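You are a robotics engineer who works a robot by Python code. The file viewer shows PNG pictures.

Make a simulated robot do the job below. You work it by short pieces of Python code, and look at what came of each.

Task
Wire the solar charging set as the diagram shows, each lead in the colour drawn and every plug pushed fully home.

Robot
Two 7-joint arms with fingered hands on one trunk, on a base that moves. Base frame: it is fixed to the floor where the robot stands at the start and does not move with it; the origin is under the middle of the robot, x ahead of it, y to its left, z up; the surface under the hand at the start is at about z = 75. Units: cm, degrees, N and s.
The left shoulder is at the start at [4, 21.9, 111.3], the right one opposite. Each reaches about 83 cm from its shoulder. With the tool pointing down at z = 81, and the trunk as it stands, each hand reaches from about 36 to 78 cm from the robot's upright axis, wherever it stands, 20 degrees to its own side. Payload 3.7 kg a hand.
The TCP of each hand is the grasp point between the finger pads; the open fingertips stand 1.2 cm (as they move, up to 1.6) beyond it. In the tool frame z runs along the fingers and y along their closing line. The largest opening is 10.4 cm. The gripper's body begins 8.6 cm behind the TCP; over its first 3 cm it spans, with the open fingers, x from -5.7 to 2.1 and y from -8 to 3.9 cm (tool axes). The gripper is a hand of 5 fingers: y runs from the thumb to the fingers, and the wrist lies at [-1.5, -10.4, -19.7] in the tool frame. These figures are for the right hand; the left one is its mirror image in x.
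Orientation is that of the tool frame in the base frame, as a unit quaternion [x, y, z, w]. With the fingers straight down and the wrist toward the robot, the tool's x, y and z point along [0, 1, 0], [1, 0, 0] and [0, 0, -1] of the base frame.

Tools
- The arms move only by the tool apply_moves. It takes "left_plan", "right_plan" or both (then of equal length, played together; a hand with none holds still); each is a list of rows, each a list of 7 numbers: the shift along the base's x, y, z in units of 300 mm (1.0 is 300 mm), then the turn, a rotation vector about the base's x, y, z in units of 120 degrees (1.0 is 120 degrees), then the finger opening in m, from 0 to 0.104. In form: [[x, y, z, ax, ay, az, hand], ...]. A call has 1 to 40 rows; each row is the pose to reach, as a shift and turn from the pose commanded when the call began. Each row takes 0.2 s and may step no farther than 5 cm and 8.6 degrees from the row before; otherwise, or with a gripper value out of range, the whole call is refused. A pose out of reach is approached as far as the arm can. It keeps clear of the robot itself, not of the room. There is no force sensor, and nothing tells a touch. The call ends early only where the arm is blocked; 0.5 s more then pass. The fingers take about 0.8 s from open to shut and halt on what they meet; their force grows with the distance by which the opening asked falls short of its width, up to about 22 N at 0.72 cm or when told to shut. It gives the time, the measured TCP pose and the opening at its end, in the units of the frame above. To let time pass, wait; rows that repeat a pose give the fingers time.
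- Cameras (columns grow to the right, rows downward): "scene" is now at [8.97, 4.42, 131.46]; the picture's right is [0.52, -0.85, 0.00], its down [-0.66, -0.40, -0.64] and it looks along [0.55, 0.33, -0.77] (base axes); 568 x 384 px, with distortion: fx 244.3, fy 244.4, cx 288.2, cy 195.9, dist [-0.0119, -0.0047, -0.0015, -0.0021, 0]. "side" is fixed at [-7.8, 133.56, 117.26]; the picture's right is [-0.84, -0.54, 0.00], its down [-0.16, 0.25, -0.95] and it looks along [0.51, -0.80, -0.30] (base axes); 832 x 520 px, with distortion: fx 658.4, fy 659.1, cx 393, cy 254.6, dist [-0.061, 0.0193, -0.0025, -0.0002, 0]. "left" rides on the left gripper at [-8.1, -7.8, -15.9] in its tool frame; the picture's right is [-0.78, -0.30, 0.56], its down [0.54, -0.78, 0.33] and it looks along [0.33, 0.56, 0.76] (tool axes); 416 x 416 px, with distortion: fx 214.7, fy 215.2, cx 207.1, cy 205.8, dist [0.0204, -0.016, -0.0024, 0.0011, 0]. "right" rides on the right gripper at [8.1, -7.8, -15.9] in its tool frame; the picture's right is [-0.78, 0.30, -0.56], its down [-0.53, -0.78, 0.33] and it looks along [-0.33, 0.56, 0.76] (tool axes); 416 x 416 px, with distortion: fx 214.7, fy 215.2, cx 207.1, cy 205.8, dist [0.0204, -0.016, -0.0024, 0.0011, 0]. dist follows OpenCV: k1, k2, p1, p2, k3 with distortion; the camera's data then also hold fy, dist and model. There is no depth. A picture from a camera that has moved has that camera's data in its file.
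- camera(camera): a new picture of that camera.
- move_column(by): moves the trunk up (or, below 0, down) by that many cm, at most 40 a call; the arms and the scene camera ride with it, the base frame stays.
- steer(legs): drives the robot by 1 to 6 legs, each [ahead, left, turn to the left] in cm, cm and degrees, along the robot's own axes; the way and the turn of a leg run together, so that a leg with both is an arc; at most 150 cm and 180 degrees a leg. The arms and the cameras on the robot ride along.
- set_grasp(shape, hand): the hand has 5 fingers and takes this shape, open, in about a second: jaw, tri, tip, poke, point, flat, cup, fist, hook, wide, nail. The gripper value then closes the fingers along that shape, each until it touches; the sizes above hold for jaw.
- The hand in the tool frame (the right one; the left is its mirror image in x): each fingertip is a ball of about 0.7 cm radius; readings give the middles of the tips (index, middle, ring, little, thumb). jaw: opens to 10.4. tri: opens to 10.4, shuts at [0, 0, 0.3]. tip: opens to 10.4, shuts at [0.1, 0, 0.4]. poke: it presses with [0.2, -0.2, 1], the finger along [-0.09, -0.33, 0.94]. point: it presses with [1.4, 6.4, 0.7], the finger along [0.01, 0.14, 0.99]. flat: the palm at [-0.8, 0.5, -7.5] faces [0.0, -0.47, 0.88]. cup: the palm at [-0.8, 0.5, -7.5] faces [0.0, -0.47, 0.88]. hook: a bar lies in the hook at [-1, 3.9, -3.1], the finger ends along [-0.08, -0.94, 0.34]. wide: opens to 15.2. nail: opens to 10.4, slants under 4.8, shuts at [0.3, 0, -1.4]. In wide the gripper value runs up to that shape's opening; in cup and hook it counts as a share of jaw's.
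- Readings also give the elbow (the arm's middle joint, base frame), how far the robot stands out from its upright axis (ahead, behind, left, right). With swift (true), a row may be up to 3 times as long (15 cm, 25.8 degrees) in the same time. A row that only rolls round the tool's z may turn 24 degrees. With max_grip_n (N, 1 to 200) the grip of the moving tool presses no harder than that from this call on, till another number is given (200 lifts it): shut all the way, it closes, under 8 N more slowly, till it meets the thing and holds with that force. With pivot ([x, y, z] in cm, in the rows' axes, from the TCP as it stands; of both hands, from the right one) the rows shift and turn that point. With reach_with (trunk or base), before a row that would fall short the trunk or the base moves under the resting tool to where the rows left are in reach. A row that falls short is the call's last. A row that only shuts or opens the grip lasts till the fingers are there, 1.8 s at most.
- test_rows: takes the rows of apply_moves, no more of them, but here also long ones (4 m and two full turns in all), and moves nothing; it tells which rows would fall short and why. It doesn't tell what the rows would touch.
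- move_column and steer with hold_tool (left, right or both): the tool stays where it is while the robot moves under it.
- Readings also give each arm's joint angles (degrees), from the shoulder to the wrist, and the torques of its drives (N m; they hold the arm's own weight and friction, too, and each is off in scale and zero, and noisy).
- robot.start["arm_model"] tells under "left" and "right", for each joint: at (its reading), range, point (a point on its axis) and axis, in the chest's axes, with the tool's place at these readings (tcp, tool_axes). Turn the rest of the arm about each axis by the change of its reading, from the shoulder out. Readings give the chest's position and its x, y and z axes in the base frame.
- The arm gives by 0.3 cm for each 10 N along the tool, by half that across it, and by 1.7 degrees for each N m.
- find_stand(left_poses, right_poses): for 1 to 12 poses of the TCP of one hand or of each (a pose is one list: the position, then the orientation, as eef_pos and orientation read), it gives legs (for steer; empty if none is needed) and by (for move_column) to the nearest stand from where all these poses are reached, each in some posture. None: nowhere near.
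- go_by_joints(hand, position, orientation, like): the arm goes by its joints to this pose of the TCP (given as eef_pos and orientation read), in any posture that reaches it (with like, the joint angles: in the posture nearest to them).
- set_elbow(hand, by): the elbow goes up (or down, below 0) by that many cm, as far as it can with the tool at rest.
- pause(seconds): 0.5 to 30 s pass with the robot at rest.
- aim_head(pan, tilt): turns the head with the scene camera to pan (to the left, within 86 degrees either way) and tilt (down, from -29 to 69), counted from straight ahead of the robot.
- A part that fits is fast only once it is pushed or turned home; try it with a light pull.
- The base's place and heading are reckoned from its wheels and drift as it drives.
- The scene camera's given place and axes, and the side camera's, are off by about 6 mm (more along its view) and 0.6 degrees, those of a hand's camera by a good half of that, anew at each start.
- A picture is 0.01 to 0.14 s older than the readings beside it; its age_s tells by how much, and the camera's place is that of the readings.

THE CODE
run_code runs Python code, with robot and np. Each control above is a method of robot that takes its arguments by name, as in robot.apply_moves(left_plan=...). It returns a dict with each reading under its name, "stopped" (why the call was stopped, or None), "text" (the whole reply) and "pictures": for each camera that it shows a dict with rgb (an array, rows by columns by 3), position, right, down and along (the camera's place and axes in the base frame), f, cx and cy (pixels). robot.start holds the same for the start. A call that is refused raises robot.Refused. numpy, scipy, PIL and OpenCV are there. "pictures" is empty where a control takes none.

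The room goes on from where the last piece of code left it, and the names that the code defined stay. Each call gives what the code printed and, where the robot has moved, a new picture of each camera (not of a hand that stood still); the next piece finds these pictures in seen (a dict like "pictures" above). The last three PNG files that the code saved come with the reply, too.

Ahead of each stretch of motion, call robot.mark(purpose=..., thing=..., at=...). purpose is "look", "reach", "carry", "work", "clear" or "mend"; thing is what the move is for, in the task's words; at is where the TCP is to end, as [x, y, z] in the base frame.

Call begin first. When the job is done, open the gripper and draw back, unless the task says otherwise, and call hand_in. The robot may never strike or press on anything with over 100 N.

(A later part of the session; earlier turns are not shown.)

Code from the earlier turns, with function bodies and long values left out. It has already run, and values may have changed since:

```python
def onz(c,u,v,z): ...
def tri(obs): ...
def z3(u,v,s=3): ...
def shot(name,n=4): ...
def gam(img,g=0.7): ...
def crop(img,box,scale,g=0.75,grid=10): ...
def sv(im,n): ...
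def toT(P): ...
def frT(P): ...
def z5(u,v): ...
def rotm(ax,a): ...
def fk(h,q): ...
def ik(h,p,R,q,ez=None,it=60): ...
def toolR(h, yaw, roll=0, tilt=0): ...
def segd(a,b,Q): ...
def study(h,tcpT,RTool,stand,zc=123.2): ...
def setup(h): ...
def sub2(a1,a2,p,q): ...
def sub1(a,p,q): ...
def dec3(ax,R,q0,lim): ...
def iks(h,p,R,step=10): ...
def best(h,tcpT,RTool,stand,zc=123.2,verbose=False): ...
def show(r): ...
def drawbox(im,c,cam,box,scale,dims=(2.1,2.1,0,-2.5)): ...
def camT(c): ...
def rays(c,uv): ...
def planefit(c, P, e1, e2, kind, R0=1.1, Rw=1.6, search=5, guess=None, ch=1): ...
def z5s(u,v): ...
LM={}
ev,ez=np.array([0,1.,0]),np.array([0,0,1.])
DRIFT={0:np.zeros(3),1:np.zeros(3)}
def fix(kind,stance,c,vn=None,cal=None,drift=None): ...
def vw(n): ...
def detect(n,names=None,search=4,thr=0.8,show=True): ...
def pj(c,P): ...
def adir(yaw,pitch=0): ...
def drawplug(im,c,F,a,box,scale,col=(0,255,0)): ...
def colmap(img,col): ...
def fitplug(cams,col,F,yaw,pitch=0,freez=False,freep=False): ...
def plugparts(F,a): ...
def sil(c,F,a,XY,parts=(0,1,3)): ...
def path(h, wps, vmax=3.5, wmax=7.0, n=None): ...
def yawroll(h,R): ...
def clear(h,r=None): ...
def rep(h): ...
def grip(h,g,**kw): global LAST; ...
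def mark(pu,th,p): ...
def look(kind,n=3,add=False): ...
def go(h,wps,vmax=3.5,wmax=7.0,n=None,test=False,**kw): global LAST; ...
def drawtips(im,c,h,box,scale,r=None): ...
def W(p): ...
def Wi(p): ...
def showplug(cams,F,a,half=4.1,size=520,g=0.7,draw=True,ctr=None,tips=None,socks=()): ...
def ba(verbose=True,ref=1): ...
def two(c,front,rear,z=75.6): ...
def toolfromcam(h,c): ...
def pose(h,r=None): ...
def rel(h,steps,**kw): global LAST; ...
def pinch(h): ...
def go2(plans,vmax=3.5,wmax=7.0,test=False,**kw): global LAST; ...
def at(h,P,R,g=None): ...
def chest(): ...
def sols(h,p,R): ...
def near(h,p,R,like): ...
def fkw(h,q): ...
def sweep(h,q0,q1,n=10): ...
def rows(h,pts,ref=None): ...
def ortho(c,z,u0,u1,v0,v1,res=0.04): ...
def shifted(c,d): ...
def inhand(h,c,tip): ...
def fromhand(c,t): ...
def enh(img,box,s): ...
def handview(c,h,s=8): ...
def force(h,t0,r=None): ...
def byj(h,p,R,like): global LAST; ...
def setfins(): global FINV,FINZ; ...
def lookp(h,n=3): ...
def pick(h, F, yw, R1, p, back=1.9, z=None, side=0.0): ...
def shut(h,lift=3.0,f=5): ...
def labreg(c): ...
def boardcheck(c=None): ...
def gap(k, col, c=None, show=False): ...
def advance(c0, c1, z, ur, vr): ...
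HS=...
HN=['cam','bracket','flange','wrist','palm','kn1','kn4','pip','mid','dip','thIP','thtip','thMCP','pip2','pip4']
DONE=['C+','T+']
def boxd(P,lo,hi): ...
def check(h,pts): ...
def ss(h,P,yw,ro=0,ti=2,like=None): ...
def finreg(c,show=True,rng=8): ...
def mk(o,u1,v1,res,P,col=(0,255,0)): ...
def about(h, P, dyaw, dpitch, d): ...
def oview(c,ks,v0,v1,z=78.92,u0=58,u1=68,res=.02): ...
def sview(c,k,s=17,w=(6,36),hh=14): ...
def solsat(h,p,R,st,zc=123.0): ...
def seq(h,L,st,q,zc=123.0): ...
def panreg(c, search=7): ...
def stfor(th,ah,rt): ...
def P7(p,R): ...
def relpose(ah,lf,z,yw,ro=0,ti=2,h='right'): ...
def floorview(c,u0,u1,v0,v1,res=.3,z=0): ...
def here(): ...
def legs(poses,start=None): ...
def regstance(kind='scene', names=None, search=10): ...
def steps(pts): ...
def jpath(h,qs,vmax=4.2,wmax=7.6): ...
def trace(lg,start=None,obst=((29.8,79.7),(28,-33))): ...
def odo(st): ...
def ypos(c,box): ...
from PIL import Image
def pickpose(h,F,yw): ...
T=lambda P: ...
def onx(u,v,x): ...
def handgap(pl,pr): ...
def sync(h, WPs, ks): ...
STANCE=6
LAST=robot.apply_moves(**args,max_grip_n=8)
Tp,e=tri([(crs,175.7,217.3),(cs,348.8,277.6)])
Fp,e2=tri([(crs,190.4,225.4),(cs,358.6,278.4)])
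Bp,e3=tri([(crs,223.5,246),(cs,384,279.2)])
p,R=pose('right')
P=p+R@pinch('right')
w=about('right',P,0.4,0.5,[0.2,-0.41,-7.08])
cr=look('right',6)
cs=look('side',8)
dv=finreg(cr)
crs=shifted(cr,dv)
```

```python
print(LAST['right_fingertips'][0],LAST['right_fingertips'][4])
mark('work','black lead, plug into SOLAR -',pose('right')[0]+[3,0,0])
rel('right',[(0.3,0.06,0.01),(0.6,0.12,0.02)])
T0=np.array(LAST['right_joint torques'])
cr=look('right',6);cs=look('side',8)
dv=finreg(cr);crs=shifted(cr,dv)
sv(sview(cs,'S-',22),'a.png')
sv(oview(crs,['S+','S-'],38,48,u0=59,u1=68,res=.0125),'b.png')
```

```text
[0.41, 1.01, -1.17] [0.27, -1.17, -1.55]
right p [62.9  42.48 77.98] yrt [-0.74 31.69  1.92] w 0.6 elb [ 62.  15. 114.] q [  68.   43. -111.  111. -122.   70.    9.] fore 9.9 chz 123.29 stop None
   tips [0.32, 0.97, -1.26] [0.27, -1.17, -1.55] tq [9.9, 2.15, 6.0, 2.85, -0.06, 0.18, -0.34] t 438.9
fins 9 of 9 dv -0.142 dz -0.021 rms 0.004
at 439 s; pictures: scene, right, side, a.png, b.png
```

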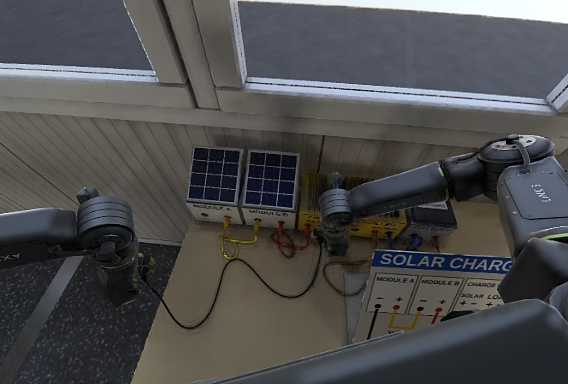

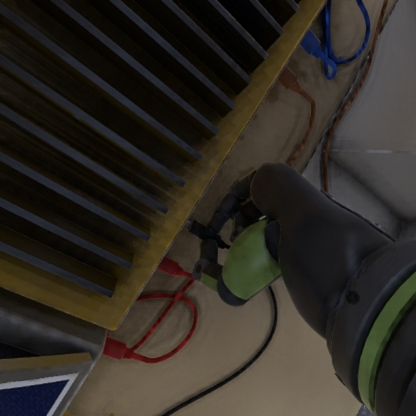

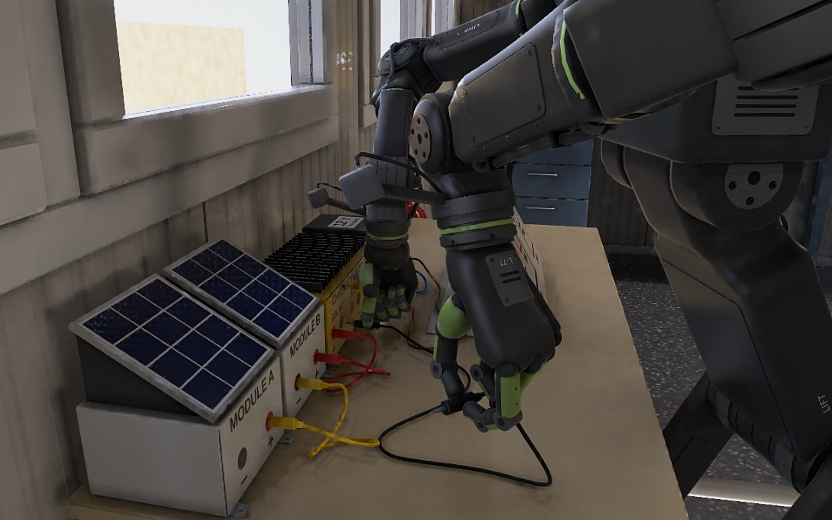

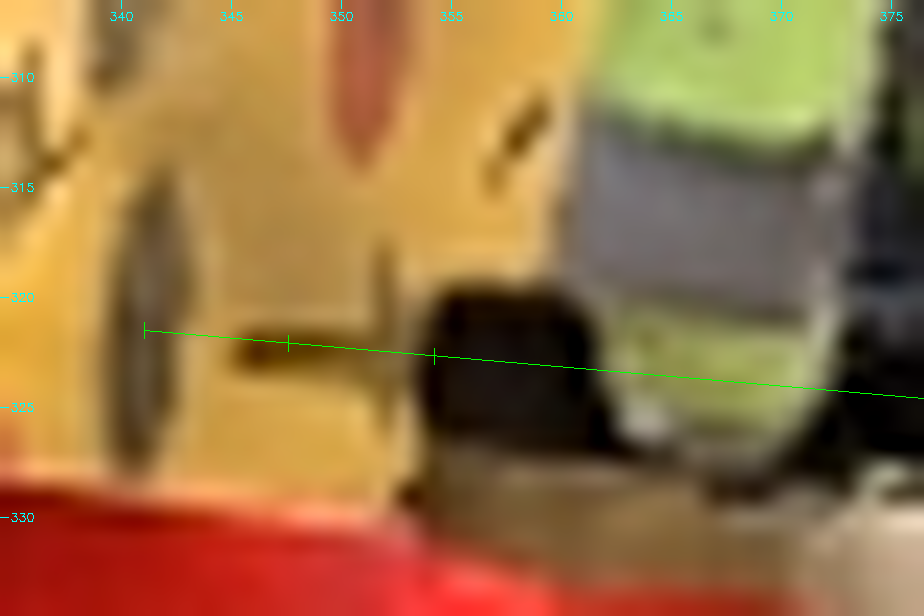

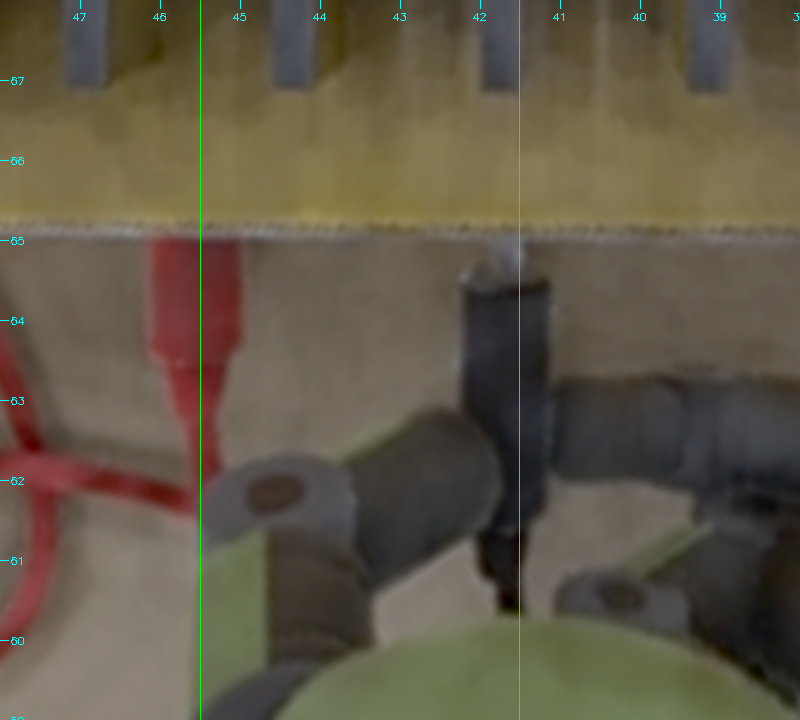

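```python
rel('right',[(0.4,-0.08,0),(0.8,-0.08,0),(1.15,-0.08,0)])
Fo=force('right',T0);print('F',Fo)
if abs(Fo[0])<4.8:
    rel('right',[(0.45,0,0),(0.85,0,0)]);print('F',force('right',T0))
cr=look('right',6);cs=look('side',8)
dv=finreg(cr);crs=shifted(cr,dv)
sv(sview(cs,'S-',22),'a.png')
sv(oview(crs,['S+','S-'],38,48,u0=59,u1=68,res=.0125),'b.png')
```

```text
right p [63.95 42.41 77.99] yrt [-0.63 31.66  1.96] w 0.6 elb [ 62.  15. 114.] q [  69.   43. -111.  110. -121.   69.    7.] fore 10.7 chz 123.4 stop None
   tips [0.32, 0.97, -1.26] [0.27, -1.17, -1.55] tq [11.6, 3.13, 7.04, 0.8, -0.53, 0.22, -0.22] t 439.7
F [ 4.29 -0.1  -0.96]
right p [64.74 42.39 78.06] yrt [-0.61 31.68  1.9 ] w 0.6 elb [ 62.  15. 114.] q [  69.   43. -110.  108. -120.   69.    5.] fore 11.3 chz 123.39 stop None
   tips [0.32, 0.97, -1.26] [0.2, -1.24, -1.58] tq [13.07, 2.83, 8.03, 0.17, -1.12, 0.21, -0.1] t 440.4
F [6.84 0.52 0.19]
fins 9 of 9 dv -0.23 dz -0.11 rms 0.008
at 440 s; pictures: scene, right, side, a.png, b.png
```

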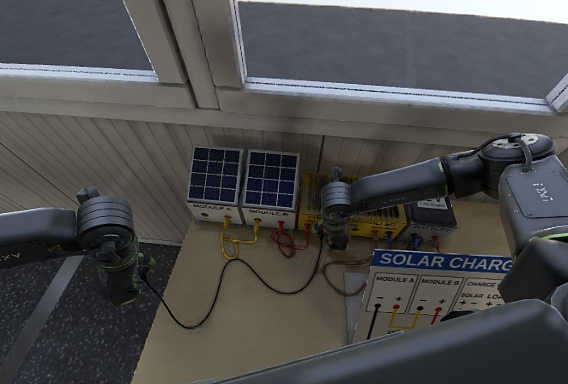

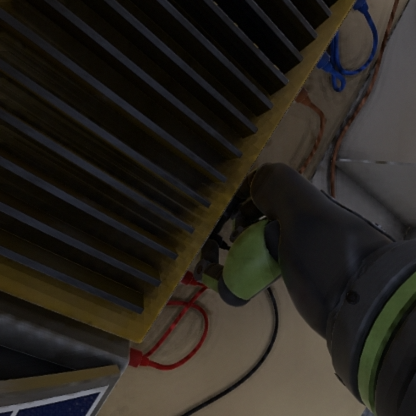

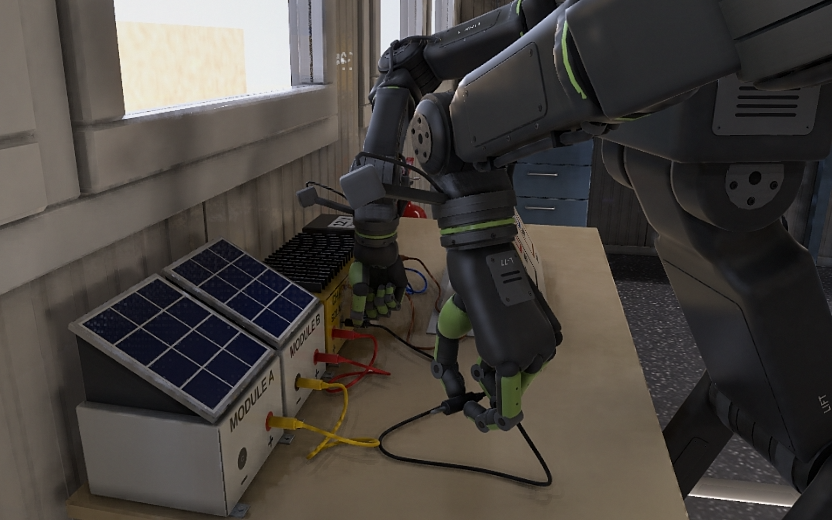

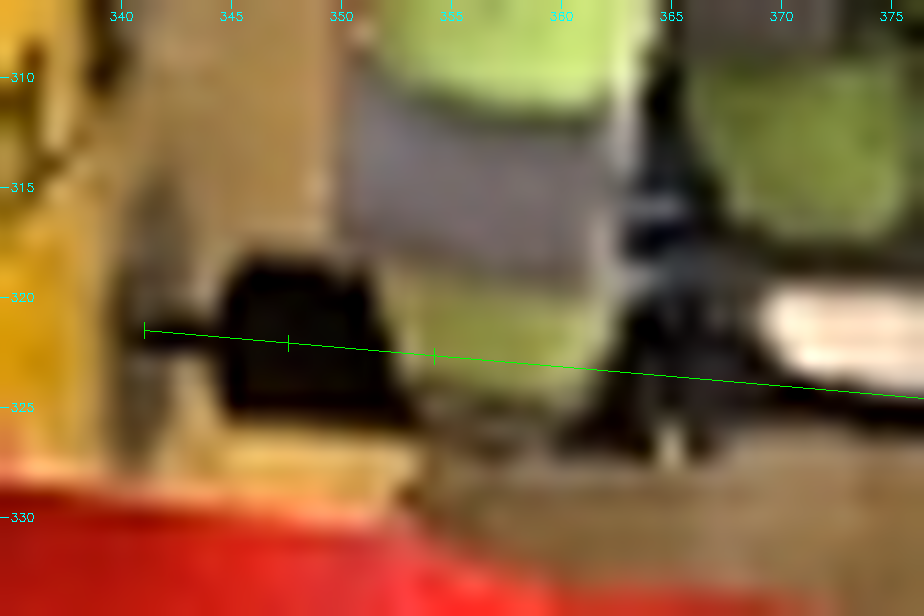

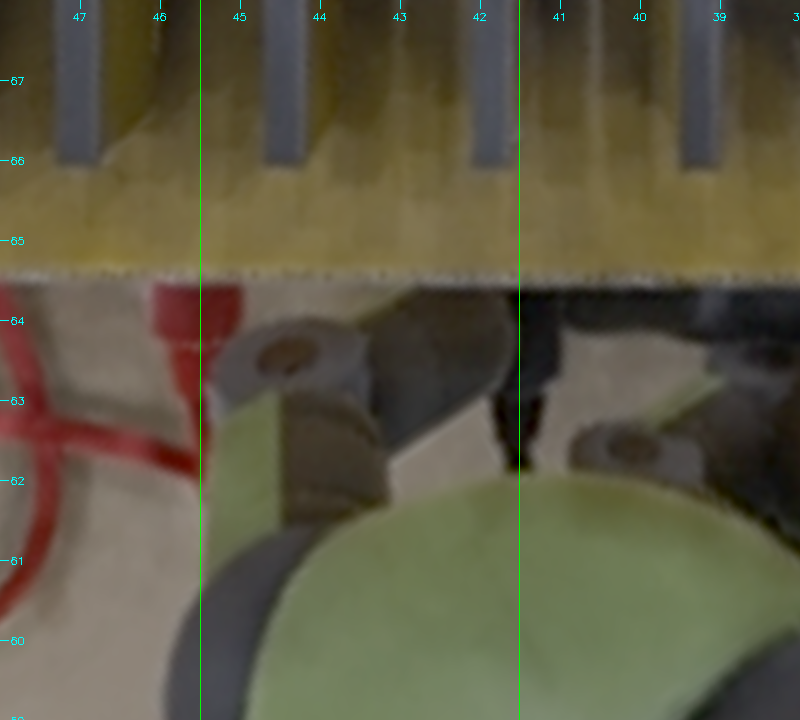

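```python
rel('right',[(-.4,0,0),(-.4,0,0,2.0),(-1.2,0,-.04,2.0),(-1.9,0,-.07,2.0)],max_grip_n=5)
c1=look('right',4)
rel('right',[(0,0,0,0.0)],max_grip_n=22)
cr=look('right',6);cs=look('side',8)
dv=finreg(cr);crs=shifted(cr,dv)
sv(sview(cs,'S-',22),'a.png')
sv(np.hstack([oview(shifted(c1,dv),['S+','S-'],38,48,u0=59,u1=66,res=.015),oview(crs,['S+','S-'],38,48,u0=59,u1=66,res=.015)]),'b.png')
print(force('right',T0))
```

```text
right p [63.12 42.44 77.83] yrt [-0.81 31.72  2.14] w 1.99 elb [ 62.  15. 114.] q [  69.   43. -112.  111. -122.   69.    9.] fore 10.0 chz 123.44 stop None
   tips [0.22, 1.78, -1.26] [0.25, -1.77, -1.46] tq [9.67, 2.96, 5.95, 2.69, -0.02, 0.21, -0.24] t 442.2
right p [62.82 42.25 77.89] yrt [-0.76 31.68  1.86] w 0.14 elb [ 62.  15. 114.] q [  69.   43. -113.  111. -122.   69.    9.] fore 9.8 chz 123.44 stop None
   tips [0.76, 0.57, -1.43] [0.36, -0.98, -1.56] tq [12.27, 2.5, 8.07, 1.28, -0.9, 0.08, -0.18] t 443.9
fins 9 of 9 dv -0.087 dz 0.032 rms 0.004
[4.79 1.19 0.94]
at 444 s; pictures: scene, right, side, a.png, b.png
```

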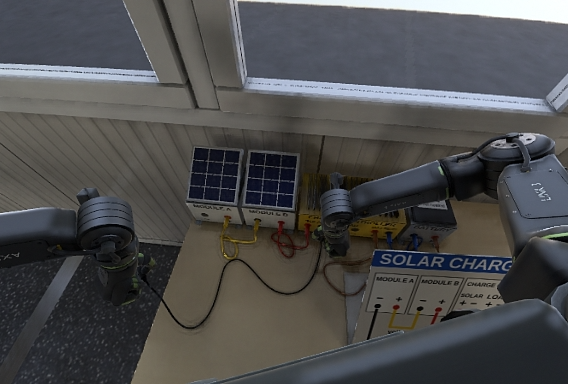

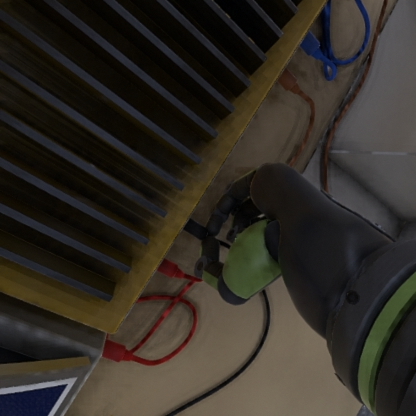

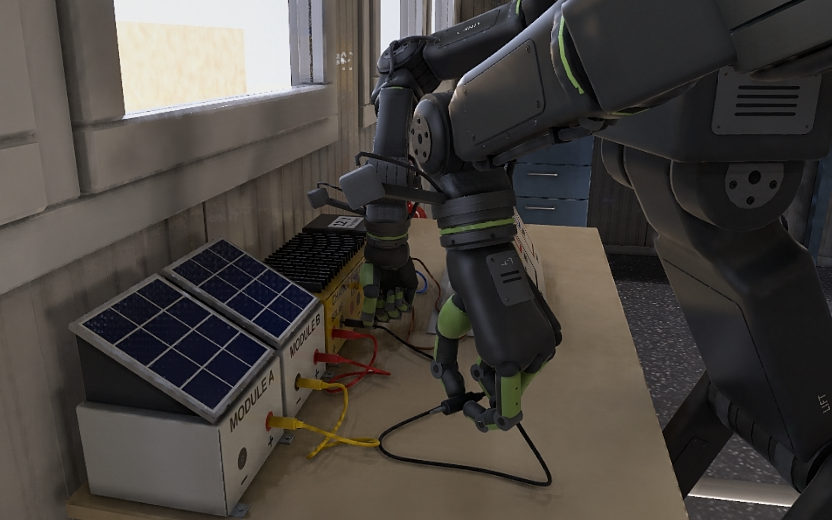

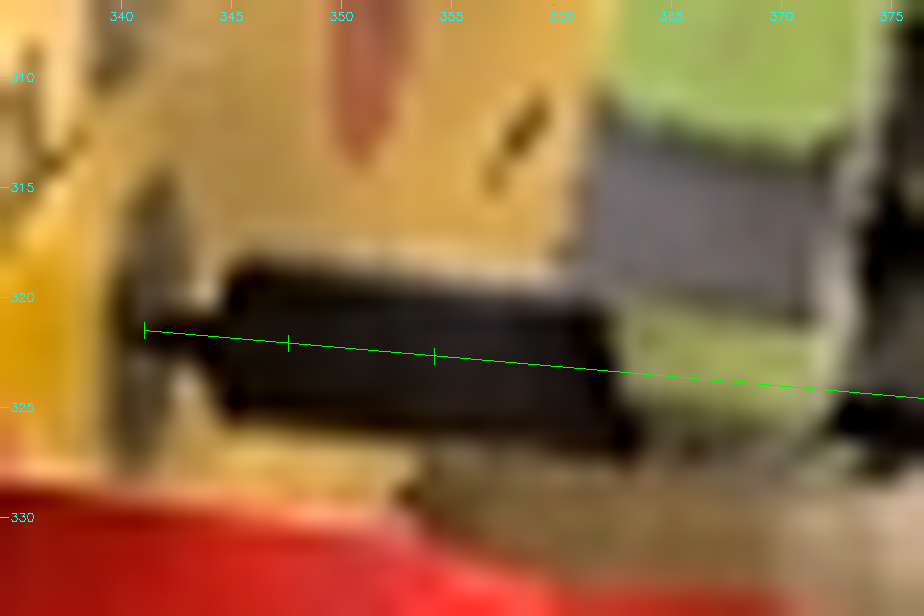

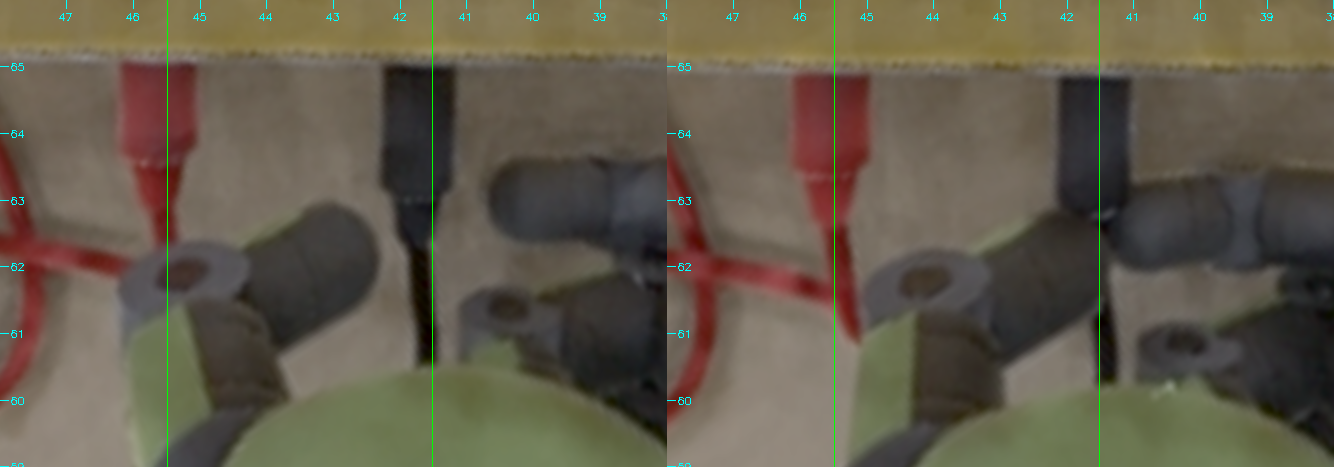

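```python
rel('right',[(0.4,0,0.05),(0.85,0,0.11),(1.3,0,0.17),(1.7,0,0.22)])
print('F',force('right',T0))
cr=look('right',6);cs=look('side',8)
dv=finreg(cr);crs=shifted(cr,dv)
sv(sview(cs,'S-',22),'a.png')
sv(oview(crs,['S+','S-'],38,48,u0=59,u1=66,res=.0125),'b.png')
```

```text
right p [63.61 42.48 77.93] yrt [-0.66 31.61  1.4 ] w 0.0 elb [ 62.  15. 114.] q [  70.   43. -112.  109. -120.   68.    6.] fore 10.6 chz 123.51 stop None
   tips [0.44, 0.51, -1.28] [0.1, -0.92, -1.63] tq [18.99, 4.56, 11.43, -4.84, -3.99, 0.15, 0.34] t 445.1
F [21.66  2.64 -1.44]
fins 9 of 9 dv -0.316 dz 0.062 rms 0.003
at 445 s; pictures: scene, right, side, a.png, b.png
```

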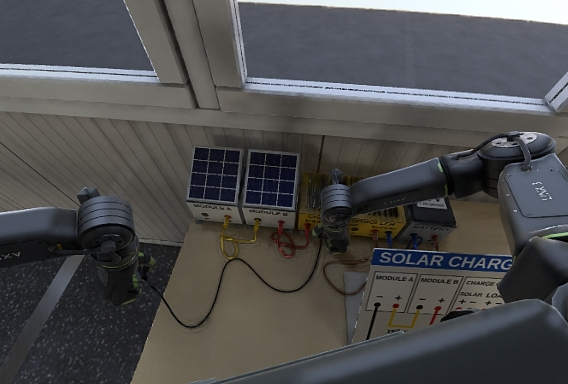

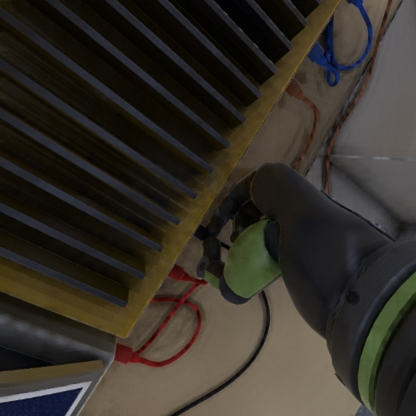

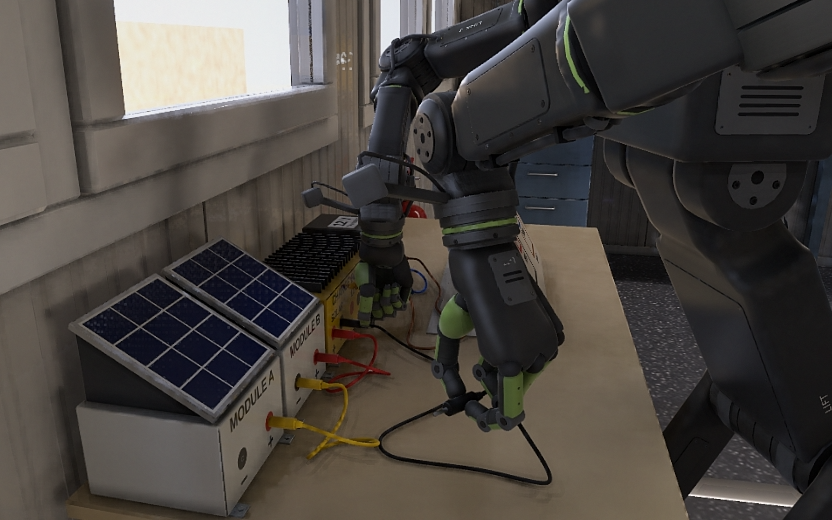

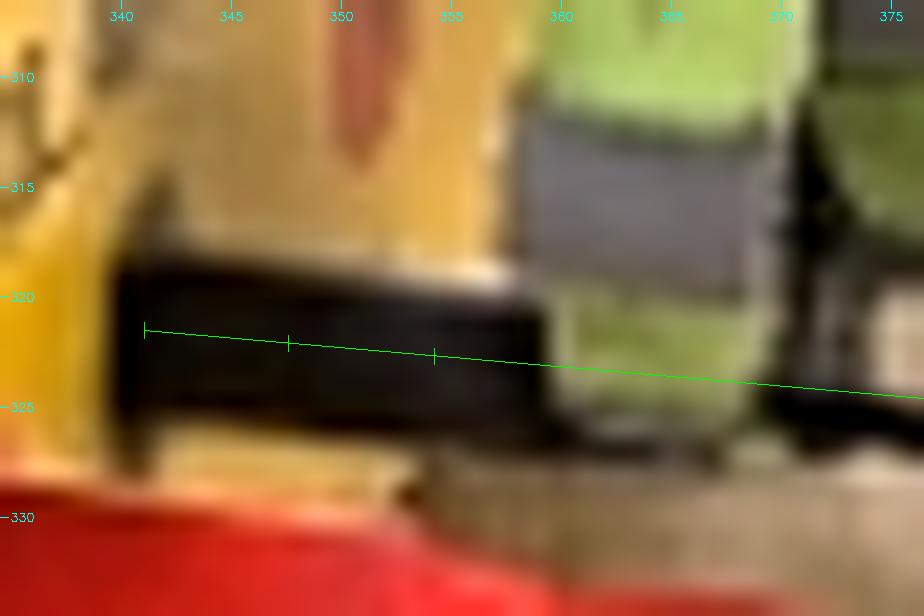

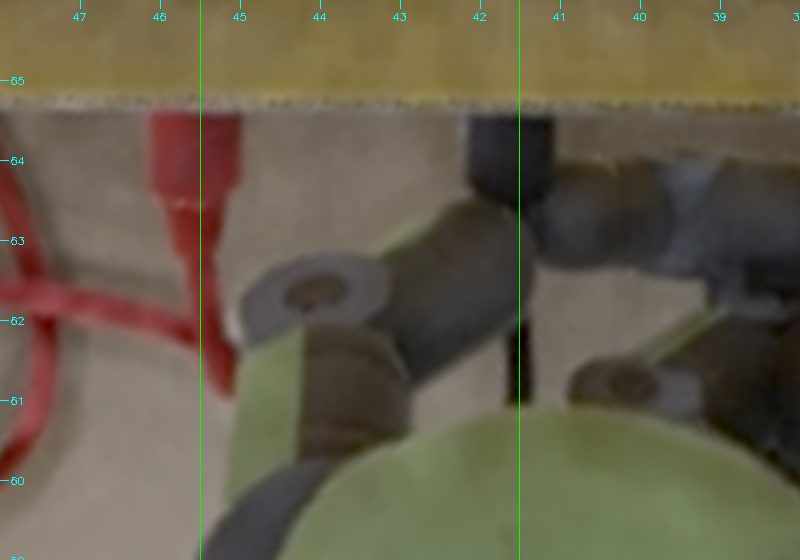

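```python
rel('right',[(0.3,0,0.04)]);print('F',force('right',T0))
c1=look('right',4)
rel('right',[(-0.5,0,-0.07),(-1.1,0,-0.15),(-1.6,0,-0.22)]);print('F',force('right',T0))
cr=look('right',6);cs=look('side',8)
sv(sview(cs,'S-',22),'a.png')
sv(np.hstack([oview(shifted(x,finreg(x)),['S+','S-'],38,48,u0=59,u1=66,res=.015) for x in (c1,cr)]),'b.png')
```

```text
right p [63.62 42.45 77.94] yrt [-0.63 31.61  1.3 ] w 0.0 elb [ 62.  15. 114.] q [  70.   43. -112.  109. -119.   68.    6.] fore 10.7 chz 123.51 stop None
   tips [0.44, 0.51, -1.28] [0.1, -0.92, -1.63] tq [20.89, 5.58, 11.83, -5.64, -4.75, 0.29, 0.41] t 445.6
F [24.83  1.93  0.22]
right p [63.61 42.29 77.98] yrt [-0.85 31.57  2.02] w 0.0 elb [ 62.  15. 114.] q [  69.   43. -112.  110. -121.   69.    8.] fore 10.4 chz 123.39 stop None
   tips [0.44, 0.51, -1.28] [0.18, -0.89, -1.53] tq [10.46, 2.16, 6.44, 0.72, -0.78, 0.06, -0.12] t 446.5
F [ 4.7   1.48 -4.98]
fins 9 of 9 dv -0.314 dz 0.069 rms 0.005
fins 9 of 9 dv -0.165 dz 0.02 rms 0.006
at 447 s; pictures: scene, side, a.png, b.png
```

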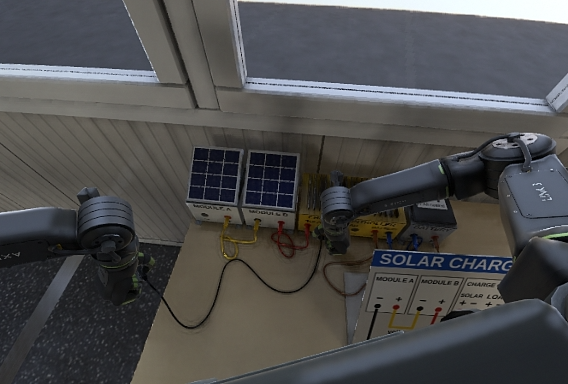

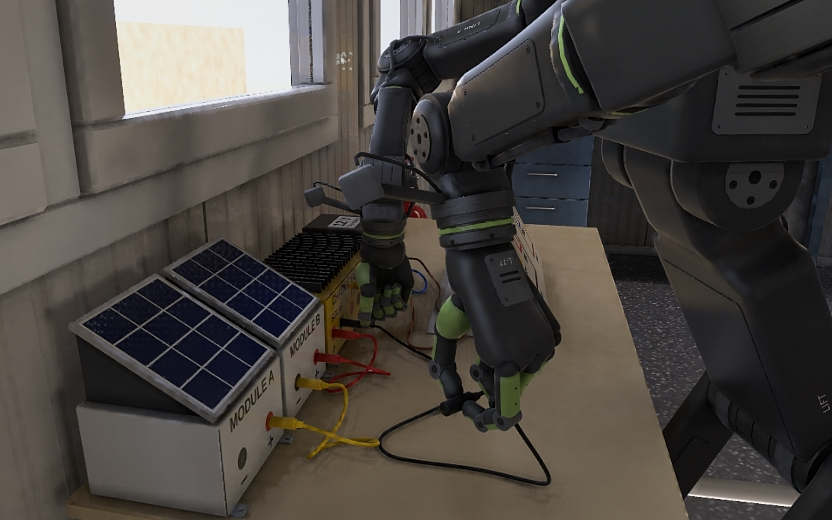

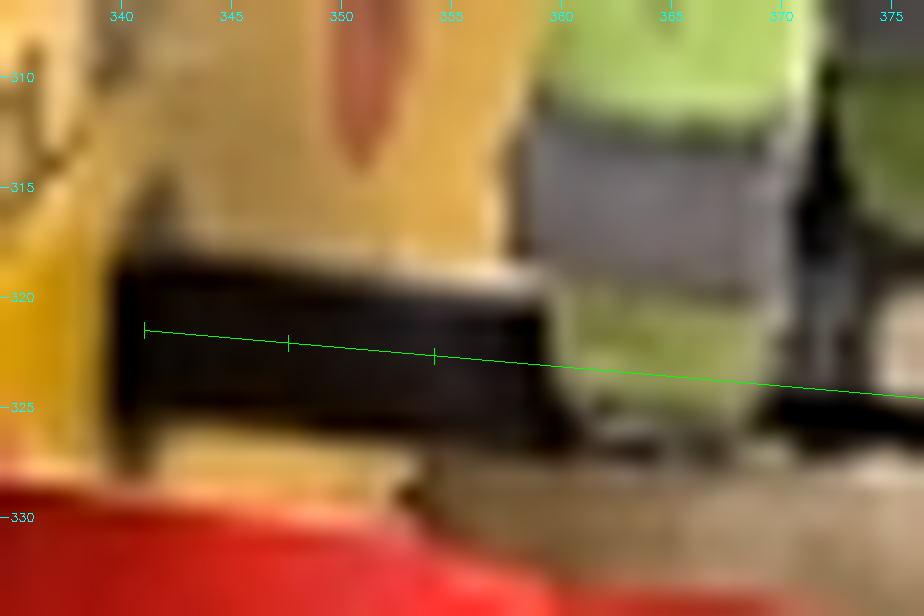

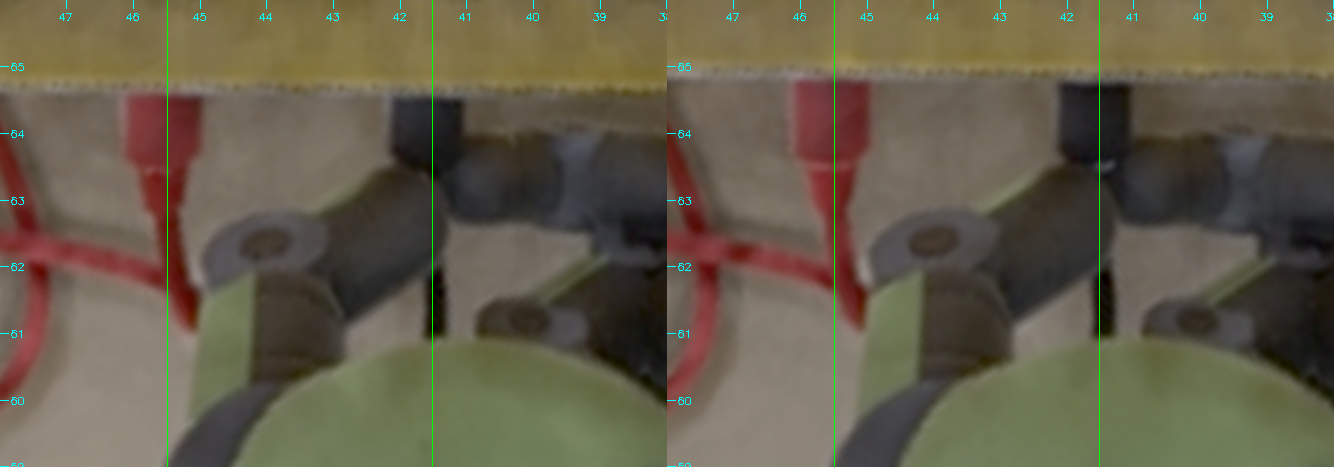

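```python
rel('right',[(-0.3,0,0),(-0.55,0,0)]);print('F',force('right',T0))
c1=look('right',4)
mark('clear','black lead, plug in SOLAR -',np.array([62.5,36,95.]))
rel('right',[(0,0,0,2.0)],max_grip_n=5)
cr=look('right',6);cs=look('side',8)
sv(sview(cs,'S-',22),'a.png')
sv(np.hstack([oview(shifted(x,finreg(x)),['S+','S-'],38,48,u0=59,u1=66,res=.015) for x in (c1,cr)]),'b.png')
```

```text
right p [63.41 42.37 77.97] yrt [-0.9 31.7  2.2] w 0.0 elb [ 62.  15. 114.] q [  69.   43. -112.  111. -122.   69.    9.] fore 10.2 chz 123.45 stop None
   tips [0.44, 0.51, -1.28] [0.18, -0.89, -1.53] tq [7.61, 0.59, 5.06, 5.1, 1.19, -0.09, -0.42] t 447.2
F [-6.32  0.47  0.68]
right p [63.03 42.48 77.89] yrt [-0.76 31.68  1.95] w 2.05 elb [ 62.  15. 114.] q [  69.   43. -112.  111. -122.   69.    9.] fore 10.0 chz 123.47 stop None
   tips [0.33, 1.78, -1.22] [0.23, -1.77, -1.5] tq [9.67, 1.86, 6.4, 2.69, -0.13, 0.32, -0.16] t 448.3
fins 9 of 9 dv -0.188 dz 0.032 rms 0.004
fins 9 of 9 dv -0.238 dz 0.059 rms 0.004
at 448 s; pictures: scene, right, side, a.png, b.png
```

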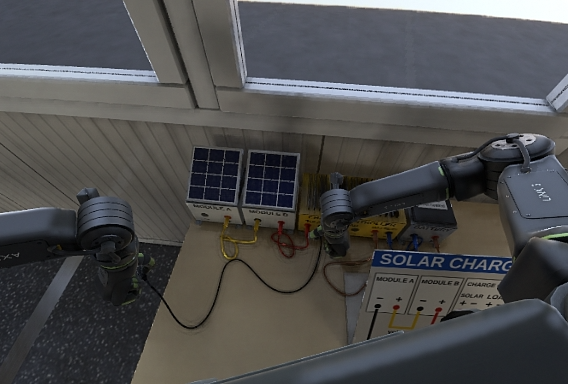

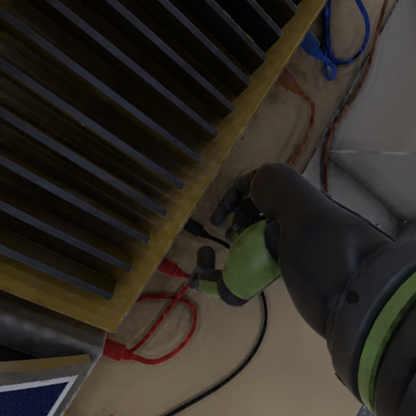

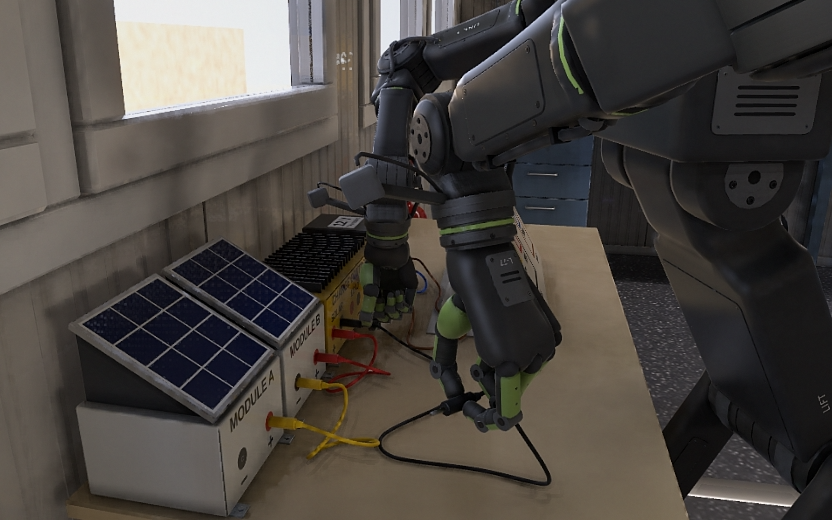

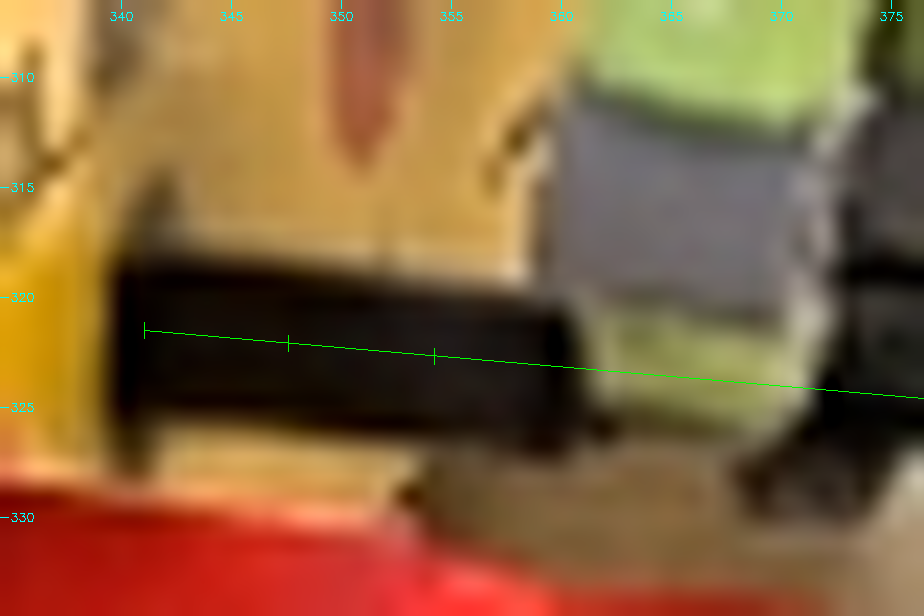

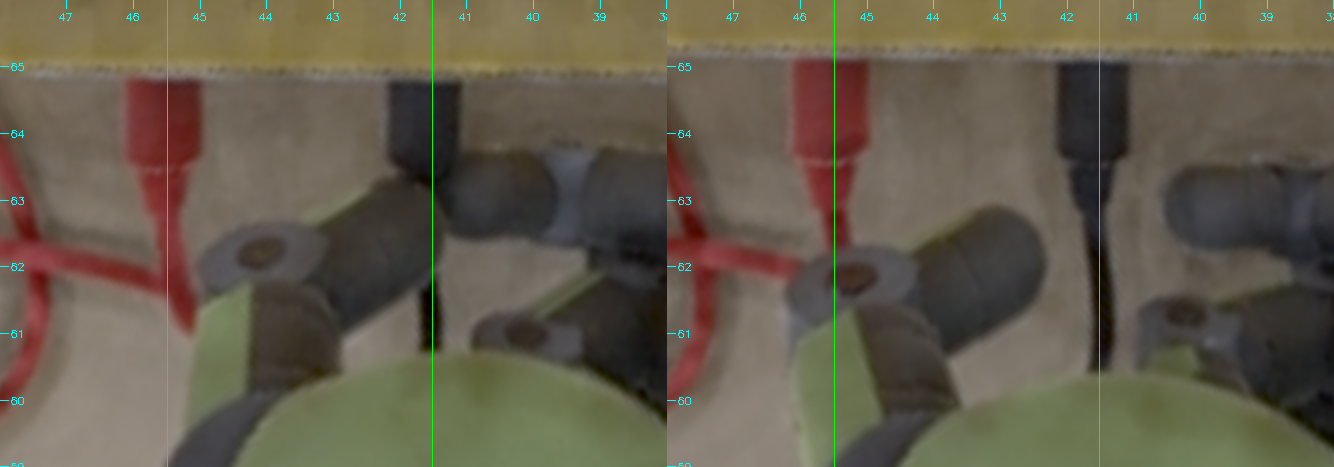

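```python
DONE.append('S-')
cl=look('left',6);cs=look('side',8)
sv(enh(cs['rgb'],(425,385,500,425),14),'a.png');sv(handview(cl,'left',10),'b.png')
o=cs['position']
for ro in (0,-10,-20,-30,-40):
    p,R,_=at('left',LM['A-']+[-4.7,0,0],toolR('left',0,ro,2));HL=p+(HS[:,:3]*[-1,1,1])@R.T;out=[]
    for X in (LM['A-'],LM['A-']-[1.3,0,0],LM['A-']-[2.8,0,0]):
        d=(X-o)/np.linalg.norm(X-o);m=np.linalg.norm(np.cross(HL-o,d),axis=1)-HS[:,3];out.append((round(float(m.min()),1),HN[m.argmin()]))
    print(ro,out,'lowest',(HL[:,2]-HS[:,3]).min().round(1))
```

```text
0 [(1.1, 'pip'), (0.2, 'pip'), (0.2, 'pip')] lowest 78.4
-10 [(1.3, 'kn1'), (0.8, 'kn1'), (0.6, 'kn1')] lowest 77.9
-20 [(0.5, 'kn1'), (-0.3, 'kn1'), (-0.4, 'kn1')] lowest 77.3
-30 [(0.1, 'kn1'), (-1.0, 'kn1'), (-1.3, 'kn1')] lowest 76.8
-40 [(0.3, 'kn1'), (-0.6, 'kn1'), (-0.7, 'kn1')] lowest 76.3
at 448 s; pictures: a.png, b.png
```

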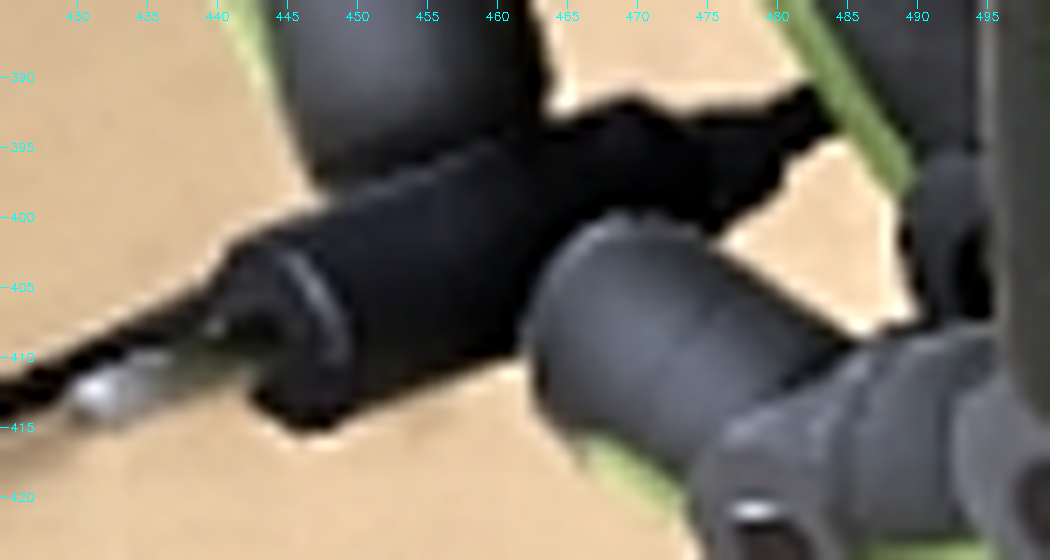

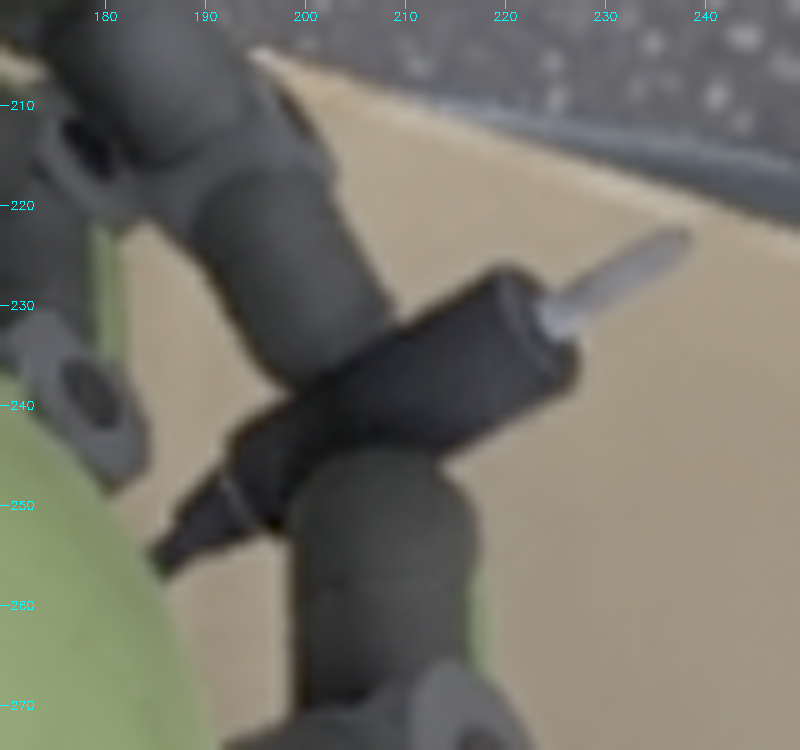

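```python
Tp,e=tri([(cl,238.3,222.9),(cs,430,413.7)]);Fp,e2=tri([(cl,223.6,232.1),(cs,444.2,408.7)]);Bp,e3=tri([(cl,187.3,254.3),(cs,479,395)]);print(Tp,e,Fp,e2,Bp,e3)
p,R=pose('left');pw=W(p);Rw=rotm(ez,np.radians(DRIFT[STANCE][2]))@R
for X in (Tp,Fp,Bp): print(Rw.T@(X-pw))
aT=Rw.T@(Tp-Bp);aT/=np.linalg.norm(aT);print(aT,LAST['left_fingertips'][0],LAST['left_fingertips'][4])
R1=toolR('left',0,-10,2);a=R1@aT;print('yaw,pitch',np.degrees([np.arctan2(a[1],a[0]),np.arcsin(a[2])]))
```

```text
[47.78 82.93 90.17] [0.09 0.09] [46.81 81.83 90.08] [0.1 0.1] [44.26 78.92 89.99] [0.06 0.06]
[-3.64 -0.19 -1.2 ]
[-2.18 -0.18 -1.17]
[ 1.69 -0.19 -1.21]
[-1. -0.  0.] [-0.37, 0.92, -1.33] [-0.35, -1.24, -1.52]
yaw,pitch [0.33 1.89]
at 448 s; pictures: none, as the robot has not moved
```

```python
TIPL=np.array([-3.64,-0.19,-1.2])
RA=toolR('left',-0.2,-10,1);pA=Wi(LM['A-'])+[-1.5,0,0.03]-RA@TIPL;print(pA)
pr,Rr=pose('right')
pl={'left':[((54,78.5,84.5),toolR('left',24,-14,1.5),0),(pA+[-3,0.2,1.2],toolR('left',4,-10,1),0),(pA,RA,0)],
    'right':[(pr-Rr[:,2]*3.5,Rr,2.0),((62.5,40.5,90),toolR('right',-8,31,2),2.0),((62,38,102),toolR('right',-35,29,2),6),((60.5,34,110),toolR('right',-60,27,2),8)]}
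N=max(len(path(h,w,2.6,6)) for h,w in pl.items());A=path('left',pl['left'],2.6,6,N);B=path('right',pl['right'],2.6,6,N)
print(N);check('left',A);check('right',B)
q=np.array(LAST['right_joint angles'])
for P,R,_ in pl['right']:
    s=near('right',P,R,q);q=s[0];print(q.round(0),round(s[2],1),round(s[3]))
q=np.array(LAST['left_joint angles'])
for P,R,_ in pl['left']:
    s=near('left',P,R,q);q=s[0];print(q.round(0),round(s[3]))
go2(pl,2.6,6,test=True)
```

```text
[62.41 76.56 77.68]
16
16 {'modules': (2.7, 'kn1', 15), 'mod2': (2.8, 'cam', 15), 'A+': (2.4, 'thIP', 15)}
16 {'board': (2.6, 'kn4', 8), 'ctrl': (2.3, 'kn1', 0), 'S+': (2.6, 'thtip', 0), 'S-': (2.3, 'thtip', 0)}
[  75.   47. -115.  117. -119.   70.    9.] 10.2 27
[  91.   49. -117.  127. -105.   75.   19.] 14.9 17
[ 114.   52. -116.  133.  -79.   83.   40.] 24.7 11
[ 128.   58. -113.  132.  -61.   92.   59.] 31.9 12
[  81.   39. -114.  110. -112.   88.   -7.] 27
[  76.   27. -116.   95. -121.   83.  -25.] 31
[  76.   23. -118.   87. -121.   79.  -31.] 29
NOT MOVED 16 every row is in reach
left fingertips at the last pose, as now bent (base frame): [[29.6, 95.4, 79.1], [28.6, 94.6, 83.7], [27.0, 93.8, 84.3], [25.9, 93.4, 84.9], [30.3, 93.3, 79.5]]
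right fingertips at the last pose, as now bent (base frame): [[42.6, 51.9, 110.3], [41.7, 53.1, 114.3], [40.4, 54.0, 115.1], [39.4, 54.6, 115.7], [44.5, 54.4, 112.1]]
at 448 s; pictures: scene, side
```

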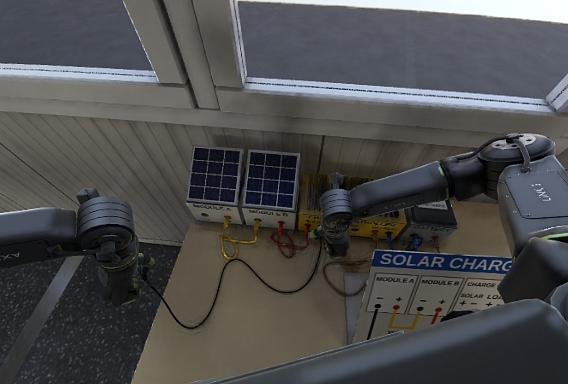

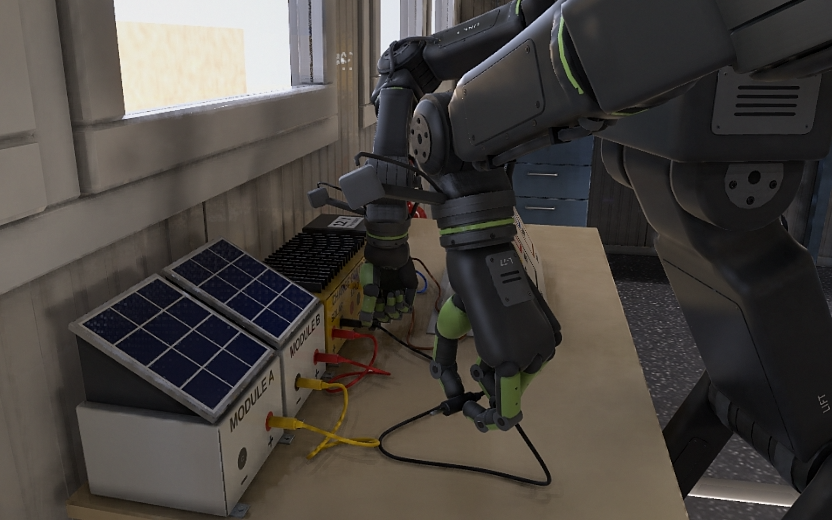

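```python
pl['right']=[(pr-Rr[:,2]*3.5,Rr,2.0),((63,42,90),toolR('right',-6,30,2),2.0),((63,43,102),toolR('right',-30,28,2),4),((62,40,111),toolR('right',-58,27,2),8)]
N=max(len(path(h,w,2.6,6)) for h,w in pl.items());B=path('right',pl['right'],2.6,6,N);check('right',B)
mark('carry','black lead, plug for Module A -',pA)
go2(pl,2.6,6,max_grip_n=8)
cl=look('left',6);cs=look('side',8)
dv=panreg(cl);cls=shifted(cl,dv)
sv(sview(cs,'A-',16,w=(10,55),hh=18),'a.png')
sv(oview(cls,['A+','A-'],67,80,u0=59,u1=68,res=.0125),'b.png')
sv(handview(cl,'left',10),'c.png')
```

```text
16 {'ctrl': (2.3, 'kn1', 0), 'S+': (2.7, 'thtip', 0), 'S-': (2.4, 'thtip', 0)}
left p [62.49 76.61 77.85] yrt [ 0.07 -9.72  1.09] w 0.62 elb [ 44.  88. 116.] q [  79.   22. -121.   88. -119.   78.  -29.] fore 36.8 chz 123.04 stop None
right p [ 62.    39.89 110.99] yrt [-58.3   27.36   1.75] w 7.92 elb [ 62.  13. 130.] q [107.  48. -88. 124. -64. 101.  66.] fore 29.8 chz 123.04 stop None
panel 1 [-0.31 -0.02 -0.08] 0.01
at 453 s; pictures: scene, right, left, side, a.png, b.png, c.png
```

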